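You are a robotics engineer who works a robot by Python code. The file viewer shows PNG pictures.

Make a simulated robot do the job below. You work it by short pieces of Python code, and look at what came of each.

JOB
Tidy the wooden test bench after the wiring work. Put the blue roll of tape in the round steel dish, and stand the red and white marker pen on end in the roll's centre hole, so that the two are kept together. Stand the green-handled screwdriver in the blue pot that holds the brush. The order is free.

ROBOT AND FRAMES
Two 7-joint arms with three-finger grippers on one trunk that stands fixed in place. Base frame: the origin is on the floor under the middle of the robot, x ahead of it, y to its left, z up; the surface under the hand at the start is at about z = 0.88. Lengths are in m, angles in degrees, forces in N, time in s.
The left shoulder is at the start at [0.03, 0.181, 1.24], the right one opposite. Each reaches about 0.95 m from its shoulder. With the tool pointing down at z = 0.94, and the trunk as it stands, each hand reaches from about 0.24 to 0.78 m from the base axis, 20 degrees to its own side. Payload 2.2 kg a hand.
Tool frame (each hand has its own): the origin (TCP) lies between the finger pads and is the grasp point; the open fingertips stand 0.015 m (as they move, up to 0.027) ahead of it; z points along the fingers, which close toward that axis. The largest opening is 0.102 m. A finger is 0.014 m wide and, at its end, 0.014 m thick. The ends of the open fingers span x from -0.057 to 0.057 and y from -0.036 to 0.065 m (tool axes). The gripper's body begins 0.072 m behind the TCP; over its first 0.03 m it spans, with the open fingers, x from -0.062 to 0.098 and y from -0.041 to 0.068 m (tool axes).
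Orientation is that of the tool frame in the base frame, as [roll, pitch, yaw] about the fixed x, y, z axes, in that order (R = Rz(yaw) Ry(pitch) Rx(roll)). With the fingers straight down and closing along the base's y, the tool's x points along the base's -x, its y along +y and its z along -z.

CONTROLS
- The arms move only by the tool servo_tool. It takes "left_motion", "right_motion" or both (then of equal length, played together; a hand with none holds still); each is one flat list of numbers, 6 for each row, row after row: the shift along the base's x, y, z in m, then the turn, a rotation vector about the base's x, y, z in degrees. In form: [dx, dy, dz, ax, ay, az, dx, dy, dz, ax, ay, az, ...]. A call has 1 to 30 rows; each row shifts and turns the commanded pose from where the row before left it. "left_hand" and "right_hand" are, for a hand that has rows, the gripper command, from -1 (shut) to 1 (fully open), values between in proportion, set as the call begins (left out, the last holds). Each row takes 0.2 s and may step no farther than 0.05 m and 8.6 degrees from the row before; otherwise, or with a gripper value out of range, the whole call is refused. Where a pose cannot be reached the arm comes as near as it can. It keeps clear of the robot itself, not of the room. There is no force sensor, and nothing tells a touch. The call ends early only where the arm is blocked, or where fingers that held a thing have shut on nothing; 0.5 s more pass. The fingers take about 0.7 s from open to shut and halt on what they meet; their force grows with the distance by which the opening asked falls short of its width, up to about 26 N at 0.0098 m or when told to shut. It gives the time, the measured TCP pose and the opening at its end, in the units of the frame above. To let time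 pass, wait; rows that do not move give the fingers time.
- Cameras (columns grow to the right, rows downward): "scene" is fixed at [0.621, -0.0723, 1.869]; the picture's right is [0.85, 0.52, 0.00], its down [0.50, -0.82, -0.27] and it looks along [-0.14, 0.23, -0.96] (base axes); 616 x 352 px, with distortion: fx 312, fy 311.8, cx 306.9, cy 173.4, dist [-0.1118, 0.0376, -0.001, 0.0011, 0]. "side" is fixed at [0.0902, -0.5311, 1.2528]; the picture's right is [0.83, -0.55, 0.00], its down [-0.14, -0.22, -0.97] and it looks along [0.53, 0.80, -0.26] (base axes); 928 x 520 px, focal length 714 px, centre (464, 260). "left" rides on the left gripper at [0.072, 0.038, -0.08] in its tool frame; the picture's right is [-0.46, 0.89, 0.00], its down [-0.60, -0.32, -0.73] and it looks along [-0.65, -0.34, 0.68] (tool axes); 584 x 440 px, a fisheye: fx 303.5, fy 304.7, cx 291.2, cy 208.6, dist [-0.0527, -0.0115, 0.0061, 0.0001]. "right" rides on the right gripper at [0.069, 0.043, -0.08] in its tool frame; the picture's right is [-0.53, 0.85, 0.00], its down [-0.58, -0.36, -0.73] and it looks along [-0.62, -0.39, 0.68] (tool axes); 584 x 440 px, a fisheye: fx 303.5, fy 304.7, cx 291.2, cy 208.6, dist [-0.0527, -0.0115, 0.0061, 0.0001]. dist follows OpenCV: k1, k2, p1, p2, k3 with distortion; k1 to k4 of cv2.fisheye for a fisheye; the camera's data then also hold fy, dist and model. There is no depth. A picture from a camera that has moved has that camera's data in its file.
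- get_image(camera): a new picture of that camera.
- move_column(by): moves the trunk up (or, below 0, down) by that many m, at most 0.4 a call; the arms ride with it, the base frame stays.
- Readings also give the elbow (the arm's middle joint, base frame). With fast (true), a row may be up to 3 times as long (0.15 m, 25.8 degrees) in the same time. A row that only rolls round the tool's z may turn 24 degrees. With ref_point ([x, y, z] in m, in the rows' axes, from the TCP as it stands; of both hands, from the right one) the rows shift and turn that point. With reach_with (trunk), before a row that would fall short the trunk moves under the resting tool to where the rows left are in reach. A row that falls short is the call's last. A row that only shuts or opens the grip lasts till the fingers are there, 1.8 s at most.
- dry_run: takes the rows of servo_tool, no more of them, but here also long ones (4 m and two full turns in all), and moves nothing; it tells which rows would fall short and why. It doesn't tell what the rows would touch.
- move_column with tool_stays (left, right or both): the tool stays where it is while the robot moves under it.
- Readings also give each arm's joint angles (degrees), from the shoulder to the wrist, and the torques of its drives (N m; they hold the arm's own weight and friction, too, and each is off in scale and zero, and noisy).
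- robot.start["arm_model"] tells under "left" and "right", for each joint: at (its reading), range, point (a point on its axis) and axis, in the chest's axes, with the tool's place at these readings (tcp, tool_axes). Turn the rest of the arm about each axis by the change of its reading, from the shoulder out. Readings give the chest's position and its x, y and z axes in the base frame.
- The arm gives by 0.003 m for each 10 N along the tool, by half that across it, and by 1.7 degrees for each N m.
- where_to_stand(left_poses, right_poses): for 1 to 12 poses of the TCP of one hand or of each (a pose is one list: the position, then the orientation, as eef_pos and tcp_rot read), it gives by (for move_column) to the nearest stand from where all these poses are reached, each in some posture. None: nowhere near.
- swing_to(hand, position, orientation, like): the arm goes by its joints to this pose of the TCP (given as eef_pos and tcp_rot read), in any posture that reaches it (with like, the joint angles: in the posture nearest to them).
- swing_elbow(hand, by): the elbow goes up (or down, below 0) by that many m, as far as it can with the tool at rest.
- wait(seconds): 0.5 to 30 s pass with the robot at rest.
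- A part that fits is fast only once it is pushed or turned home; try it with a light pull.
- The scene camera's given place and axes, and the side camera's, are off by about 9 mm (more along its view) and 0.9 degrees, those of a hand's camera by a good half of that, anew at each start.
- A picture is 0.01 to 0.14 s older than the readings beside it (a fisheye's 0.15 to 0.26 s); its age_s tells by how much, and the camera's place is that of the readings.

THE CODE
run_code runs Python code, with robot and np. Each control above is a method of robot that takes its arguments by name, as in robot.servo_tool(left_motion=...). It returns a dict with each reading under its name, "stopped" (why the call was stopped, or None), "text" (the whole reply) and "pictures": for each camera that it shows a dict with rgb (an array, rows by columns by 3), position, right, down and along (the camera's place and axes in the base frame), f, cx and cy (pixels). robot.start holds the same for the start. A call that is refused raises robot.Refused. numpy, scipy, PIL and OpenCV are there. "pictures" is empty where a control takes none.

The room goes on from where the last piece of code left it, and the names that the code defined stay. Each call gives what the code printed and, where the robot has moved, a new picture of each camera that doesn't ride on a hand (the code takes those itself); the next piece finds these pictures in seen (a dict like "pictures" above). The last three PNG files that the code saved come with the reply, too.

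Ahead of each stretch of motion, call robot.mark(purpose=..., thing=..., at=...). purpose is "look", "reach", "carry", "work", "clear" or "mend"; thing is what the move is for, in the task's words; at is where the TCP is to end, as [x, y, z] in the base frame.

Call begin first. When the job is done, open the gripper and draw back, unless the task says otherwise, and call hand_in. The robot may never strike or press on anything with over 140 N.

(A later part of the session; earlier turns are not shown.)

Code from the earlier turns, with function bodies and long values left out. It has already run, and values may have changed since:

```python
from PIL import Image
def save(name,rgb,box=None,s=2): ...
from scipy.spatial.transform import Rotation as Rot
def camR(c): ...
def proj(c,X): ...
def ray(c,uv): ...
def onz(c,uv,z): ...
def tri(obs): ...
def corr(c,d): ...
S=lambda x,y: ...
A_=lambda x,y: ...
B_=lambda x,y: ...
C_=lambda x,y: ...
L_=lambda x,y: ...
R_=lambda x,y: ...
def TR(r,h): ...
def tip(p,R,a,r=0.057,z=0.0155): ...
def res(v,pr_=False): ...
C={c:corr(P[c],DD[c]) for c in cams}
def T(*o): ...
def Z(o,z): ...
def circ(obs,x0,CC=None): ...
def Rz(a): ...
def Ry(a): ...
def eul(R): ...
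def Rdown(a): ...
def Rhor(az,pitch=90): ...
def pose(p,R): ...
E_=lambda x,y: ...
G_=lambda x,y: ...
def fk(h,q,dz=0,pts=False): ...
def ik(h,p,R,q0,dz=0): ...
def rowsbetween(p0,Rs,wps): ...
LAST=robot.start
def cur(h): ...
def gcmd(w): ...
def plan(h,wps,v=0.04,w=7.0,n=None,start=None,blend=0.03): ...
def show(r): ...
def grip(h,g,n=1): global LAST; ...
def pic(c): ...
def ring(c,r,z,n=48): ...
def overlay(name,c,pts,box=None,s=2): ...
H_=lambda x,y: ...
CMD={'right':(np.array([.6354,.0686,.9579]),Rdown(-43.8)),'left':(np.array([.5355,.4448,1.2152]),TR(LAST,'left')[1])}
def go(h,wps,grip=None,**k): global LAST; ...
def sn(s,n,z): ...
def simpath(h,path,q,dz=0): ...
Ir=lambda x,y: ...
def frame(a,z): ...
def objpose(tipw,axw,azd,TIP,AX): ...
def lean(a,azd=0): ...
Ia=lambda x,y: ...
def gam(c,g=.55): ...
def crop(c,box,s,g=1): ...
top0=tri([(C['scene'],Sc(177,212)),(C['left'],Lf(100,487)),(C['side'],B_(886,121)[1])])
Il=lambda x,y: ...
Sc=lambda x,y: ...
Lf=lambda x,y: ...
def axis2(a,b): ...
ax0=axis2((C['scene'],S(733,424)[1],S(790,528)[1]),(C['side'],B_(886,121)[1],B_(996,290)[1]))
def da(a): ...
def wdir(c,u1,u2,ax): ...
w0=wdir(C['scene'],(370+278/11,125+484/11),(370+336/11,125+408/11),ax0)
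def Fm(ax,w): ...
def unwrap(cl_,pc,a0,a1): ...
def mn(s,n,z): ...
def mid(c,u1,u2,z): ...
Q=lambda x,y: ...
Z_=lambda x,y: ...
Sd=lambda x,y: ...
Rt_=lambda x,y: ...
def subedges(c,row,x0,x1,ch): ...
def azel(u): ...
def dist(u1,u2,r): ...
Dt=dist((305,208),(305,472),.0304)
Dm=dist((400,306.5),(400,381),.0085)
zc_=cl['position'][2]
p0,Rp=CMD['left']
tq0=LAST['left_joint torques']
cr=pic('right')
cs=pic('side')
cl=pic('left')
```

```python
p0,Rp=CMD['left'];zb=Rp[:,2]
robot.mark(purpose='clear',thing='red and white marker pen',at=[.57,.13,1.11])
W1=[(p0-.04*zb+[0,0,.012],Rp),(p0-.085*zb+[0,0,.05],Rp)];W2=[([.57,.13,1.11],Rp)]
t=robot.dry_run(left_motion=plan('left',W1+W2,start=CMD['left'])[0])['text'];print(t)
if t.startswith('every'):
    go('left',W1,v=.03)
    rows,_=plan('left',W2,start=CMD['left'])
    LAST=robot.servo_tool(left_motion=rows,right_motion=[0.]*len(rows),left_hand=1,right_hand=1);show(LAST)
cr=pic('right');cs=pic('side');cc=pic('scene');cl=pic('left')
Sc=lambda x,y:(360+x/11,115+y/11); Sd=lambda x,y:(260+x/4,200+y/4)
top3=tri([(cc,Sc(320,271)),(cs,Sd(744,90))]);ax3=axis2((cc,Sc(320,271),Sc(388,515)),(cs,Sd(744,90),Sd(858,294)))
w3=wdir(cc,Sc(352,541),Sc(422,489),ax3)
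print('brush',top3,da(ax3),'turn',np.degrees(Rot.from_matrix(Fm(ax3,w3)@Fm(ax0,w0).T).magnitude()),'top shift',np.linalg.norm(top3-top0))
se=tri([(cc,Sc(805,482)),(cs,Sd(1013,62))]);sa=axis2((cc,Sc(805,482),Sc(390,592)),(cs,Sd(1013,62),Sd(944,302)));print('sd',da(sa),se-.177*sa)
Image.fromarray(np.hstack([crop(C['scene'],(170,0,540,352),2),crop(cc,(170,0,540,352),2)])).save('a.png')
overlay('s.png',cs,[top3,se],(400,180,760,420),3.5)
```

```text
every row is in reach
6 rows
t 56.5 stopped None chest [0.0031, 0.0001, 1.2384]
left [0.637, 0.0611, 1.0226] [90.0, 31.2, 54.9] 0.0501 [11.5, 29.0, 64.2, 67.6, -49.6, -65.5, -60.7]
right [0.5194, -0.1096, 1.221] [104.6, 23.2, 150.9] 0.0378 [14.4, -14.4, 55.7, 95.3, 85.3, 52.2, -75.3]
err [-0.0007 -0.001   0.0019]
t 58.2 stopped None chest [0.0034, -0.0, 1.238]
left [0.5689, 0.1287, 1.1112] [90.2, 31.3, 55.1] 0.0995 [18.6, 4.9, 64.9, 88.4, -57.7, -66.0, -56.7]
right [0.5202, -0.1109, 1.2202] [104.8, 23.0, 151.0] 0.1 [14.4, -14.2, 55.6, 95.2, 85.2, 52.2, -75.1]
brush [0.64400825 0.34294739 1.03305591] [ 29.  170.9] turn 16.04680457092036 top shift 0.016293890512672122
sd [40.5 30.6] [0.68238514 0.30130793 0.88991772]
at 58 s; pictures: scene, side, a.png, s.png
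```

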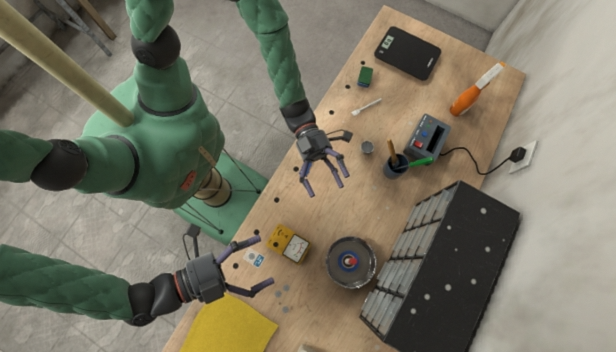

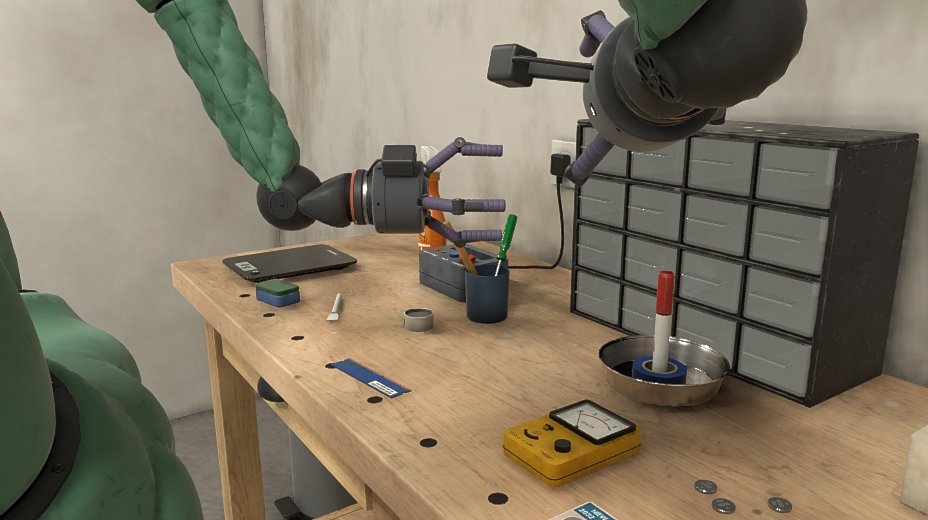

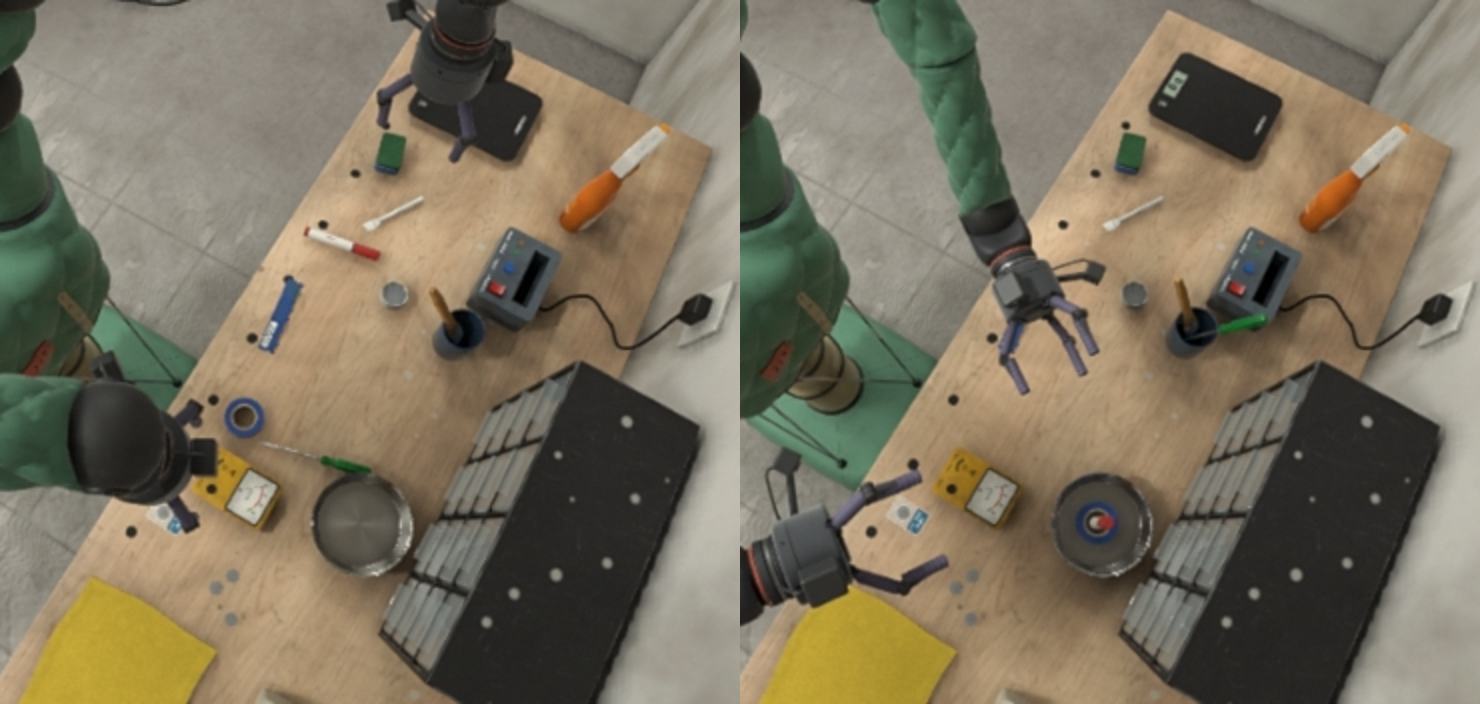

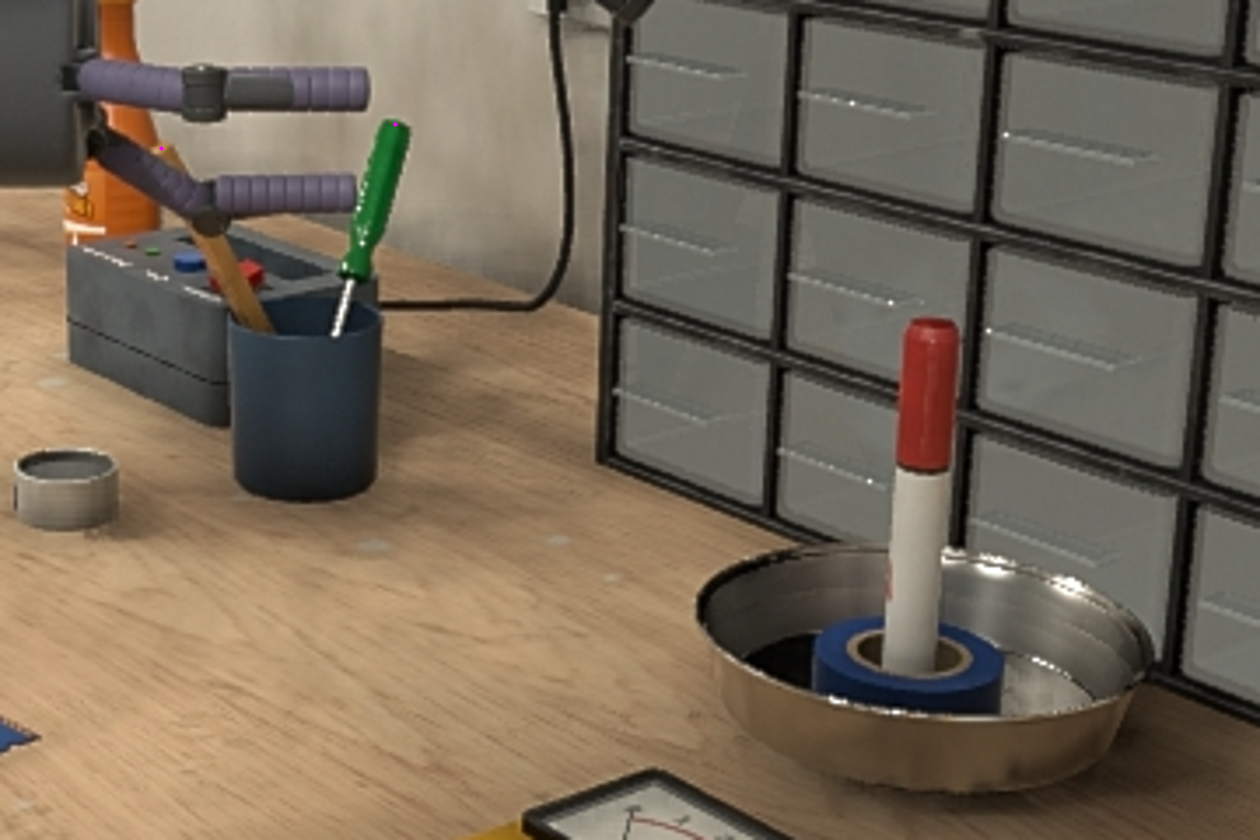

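Request:
hand_in()

```text
Handed in.
```

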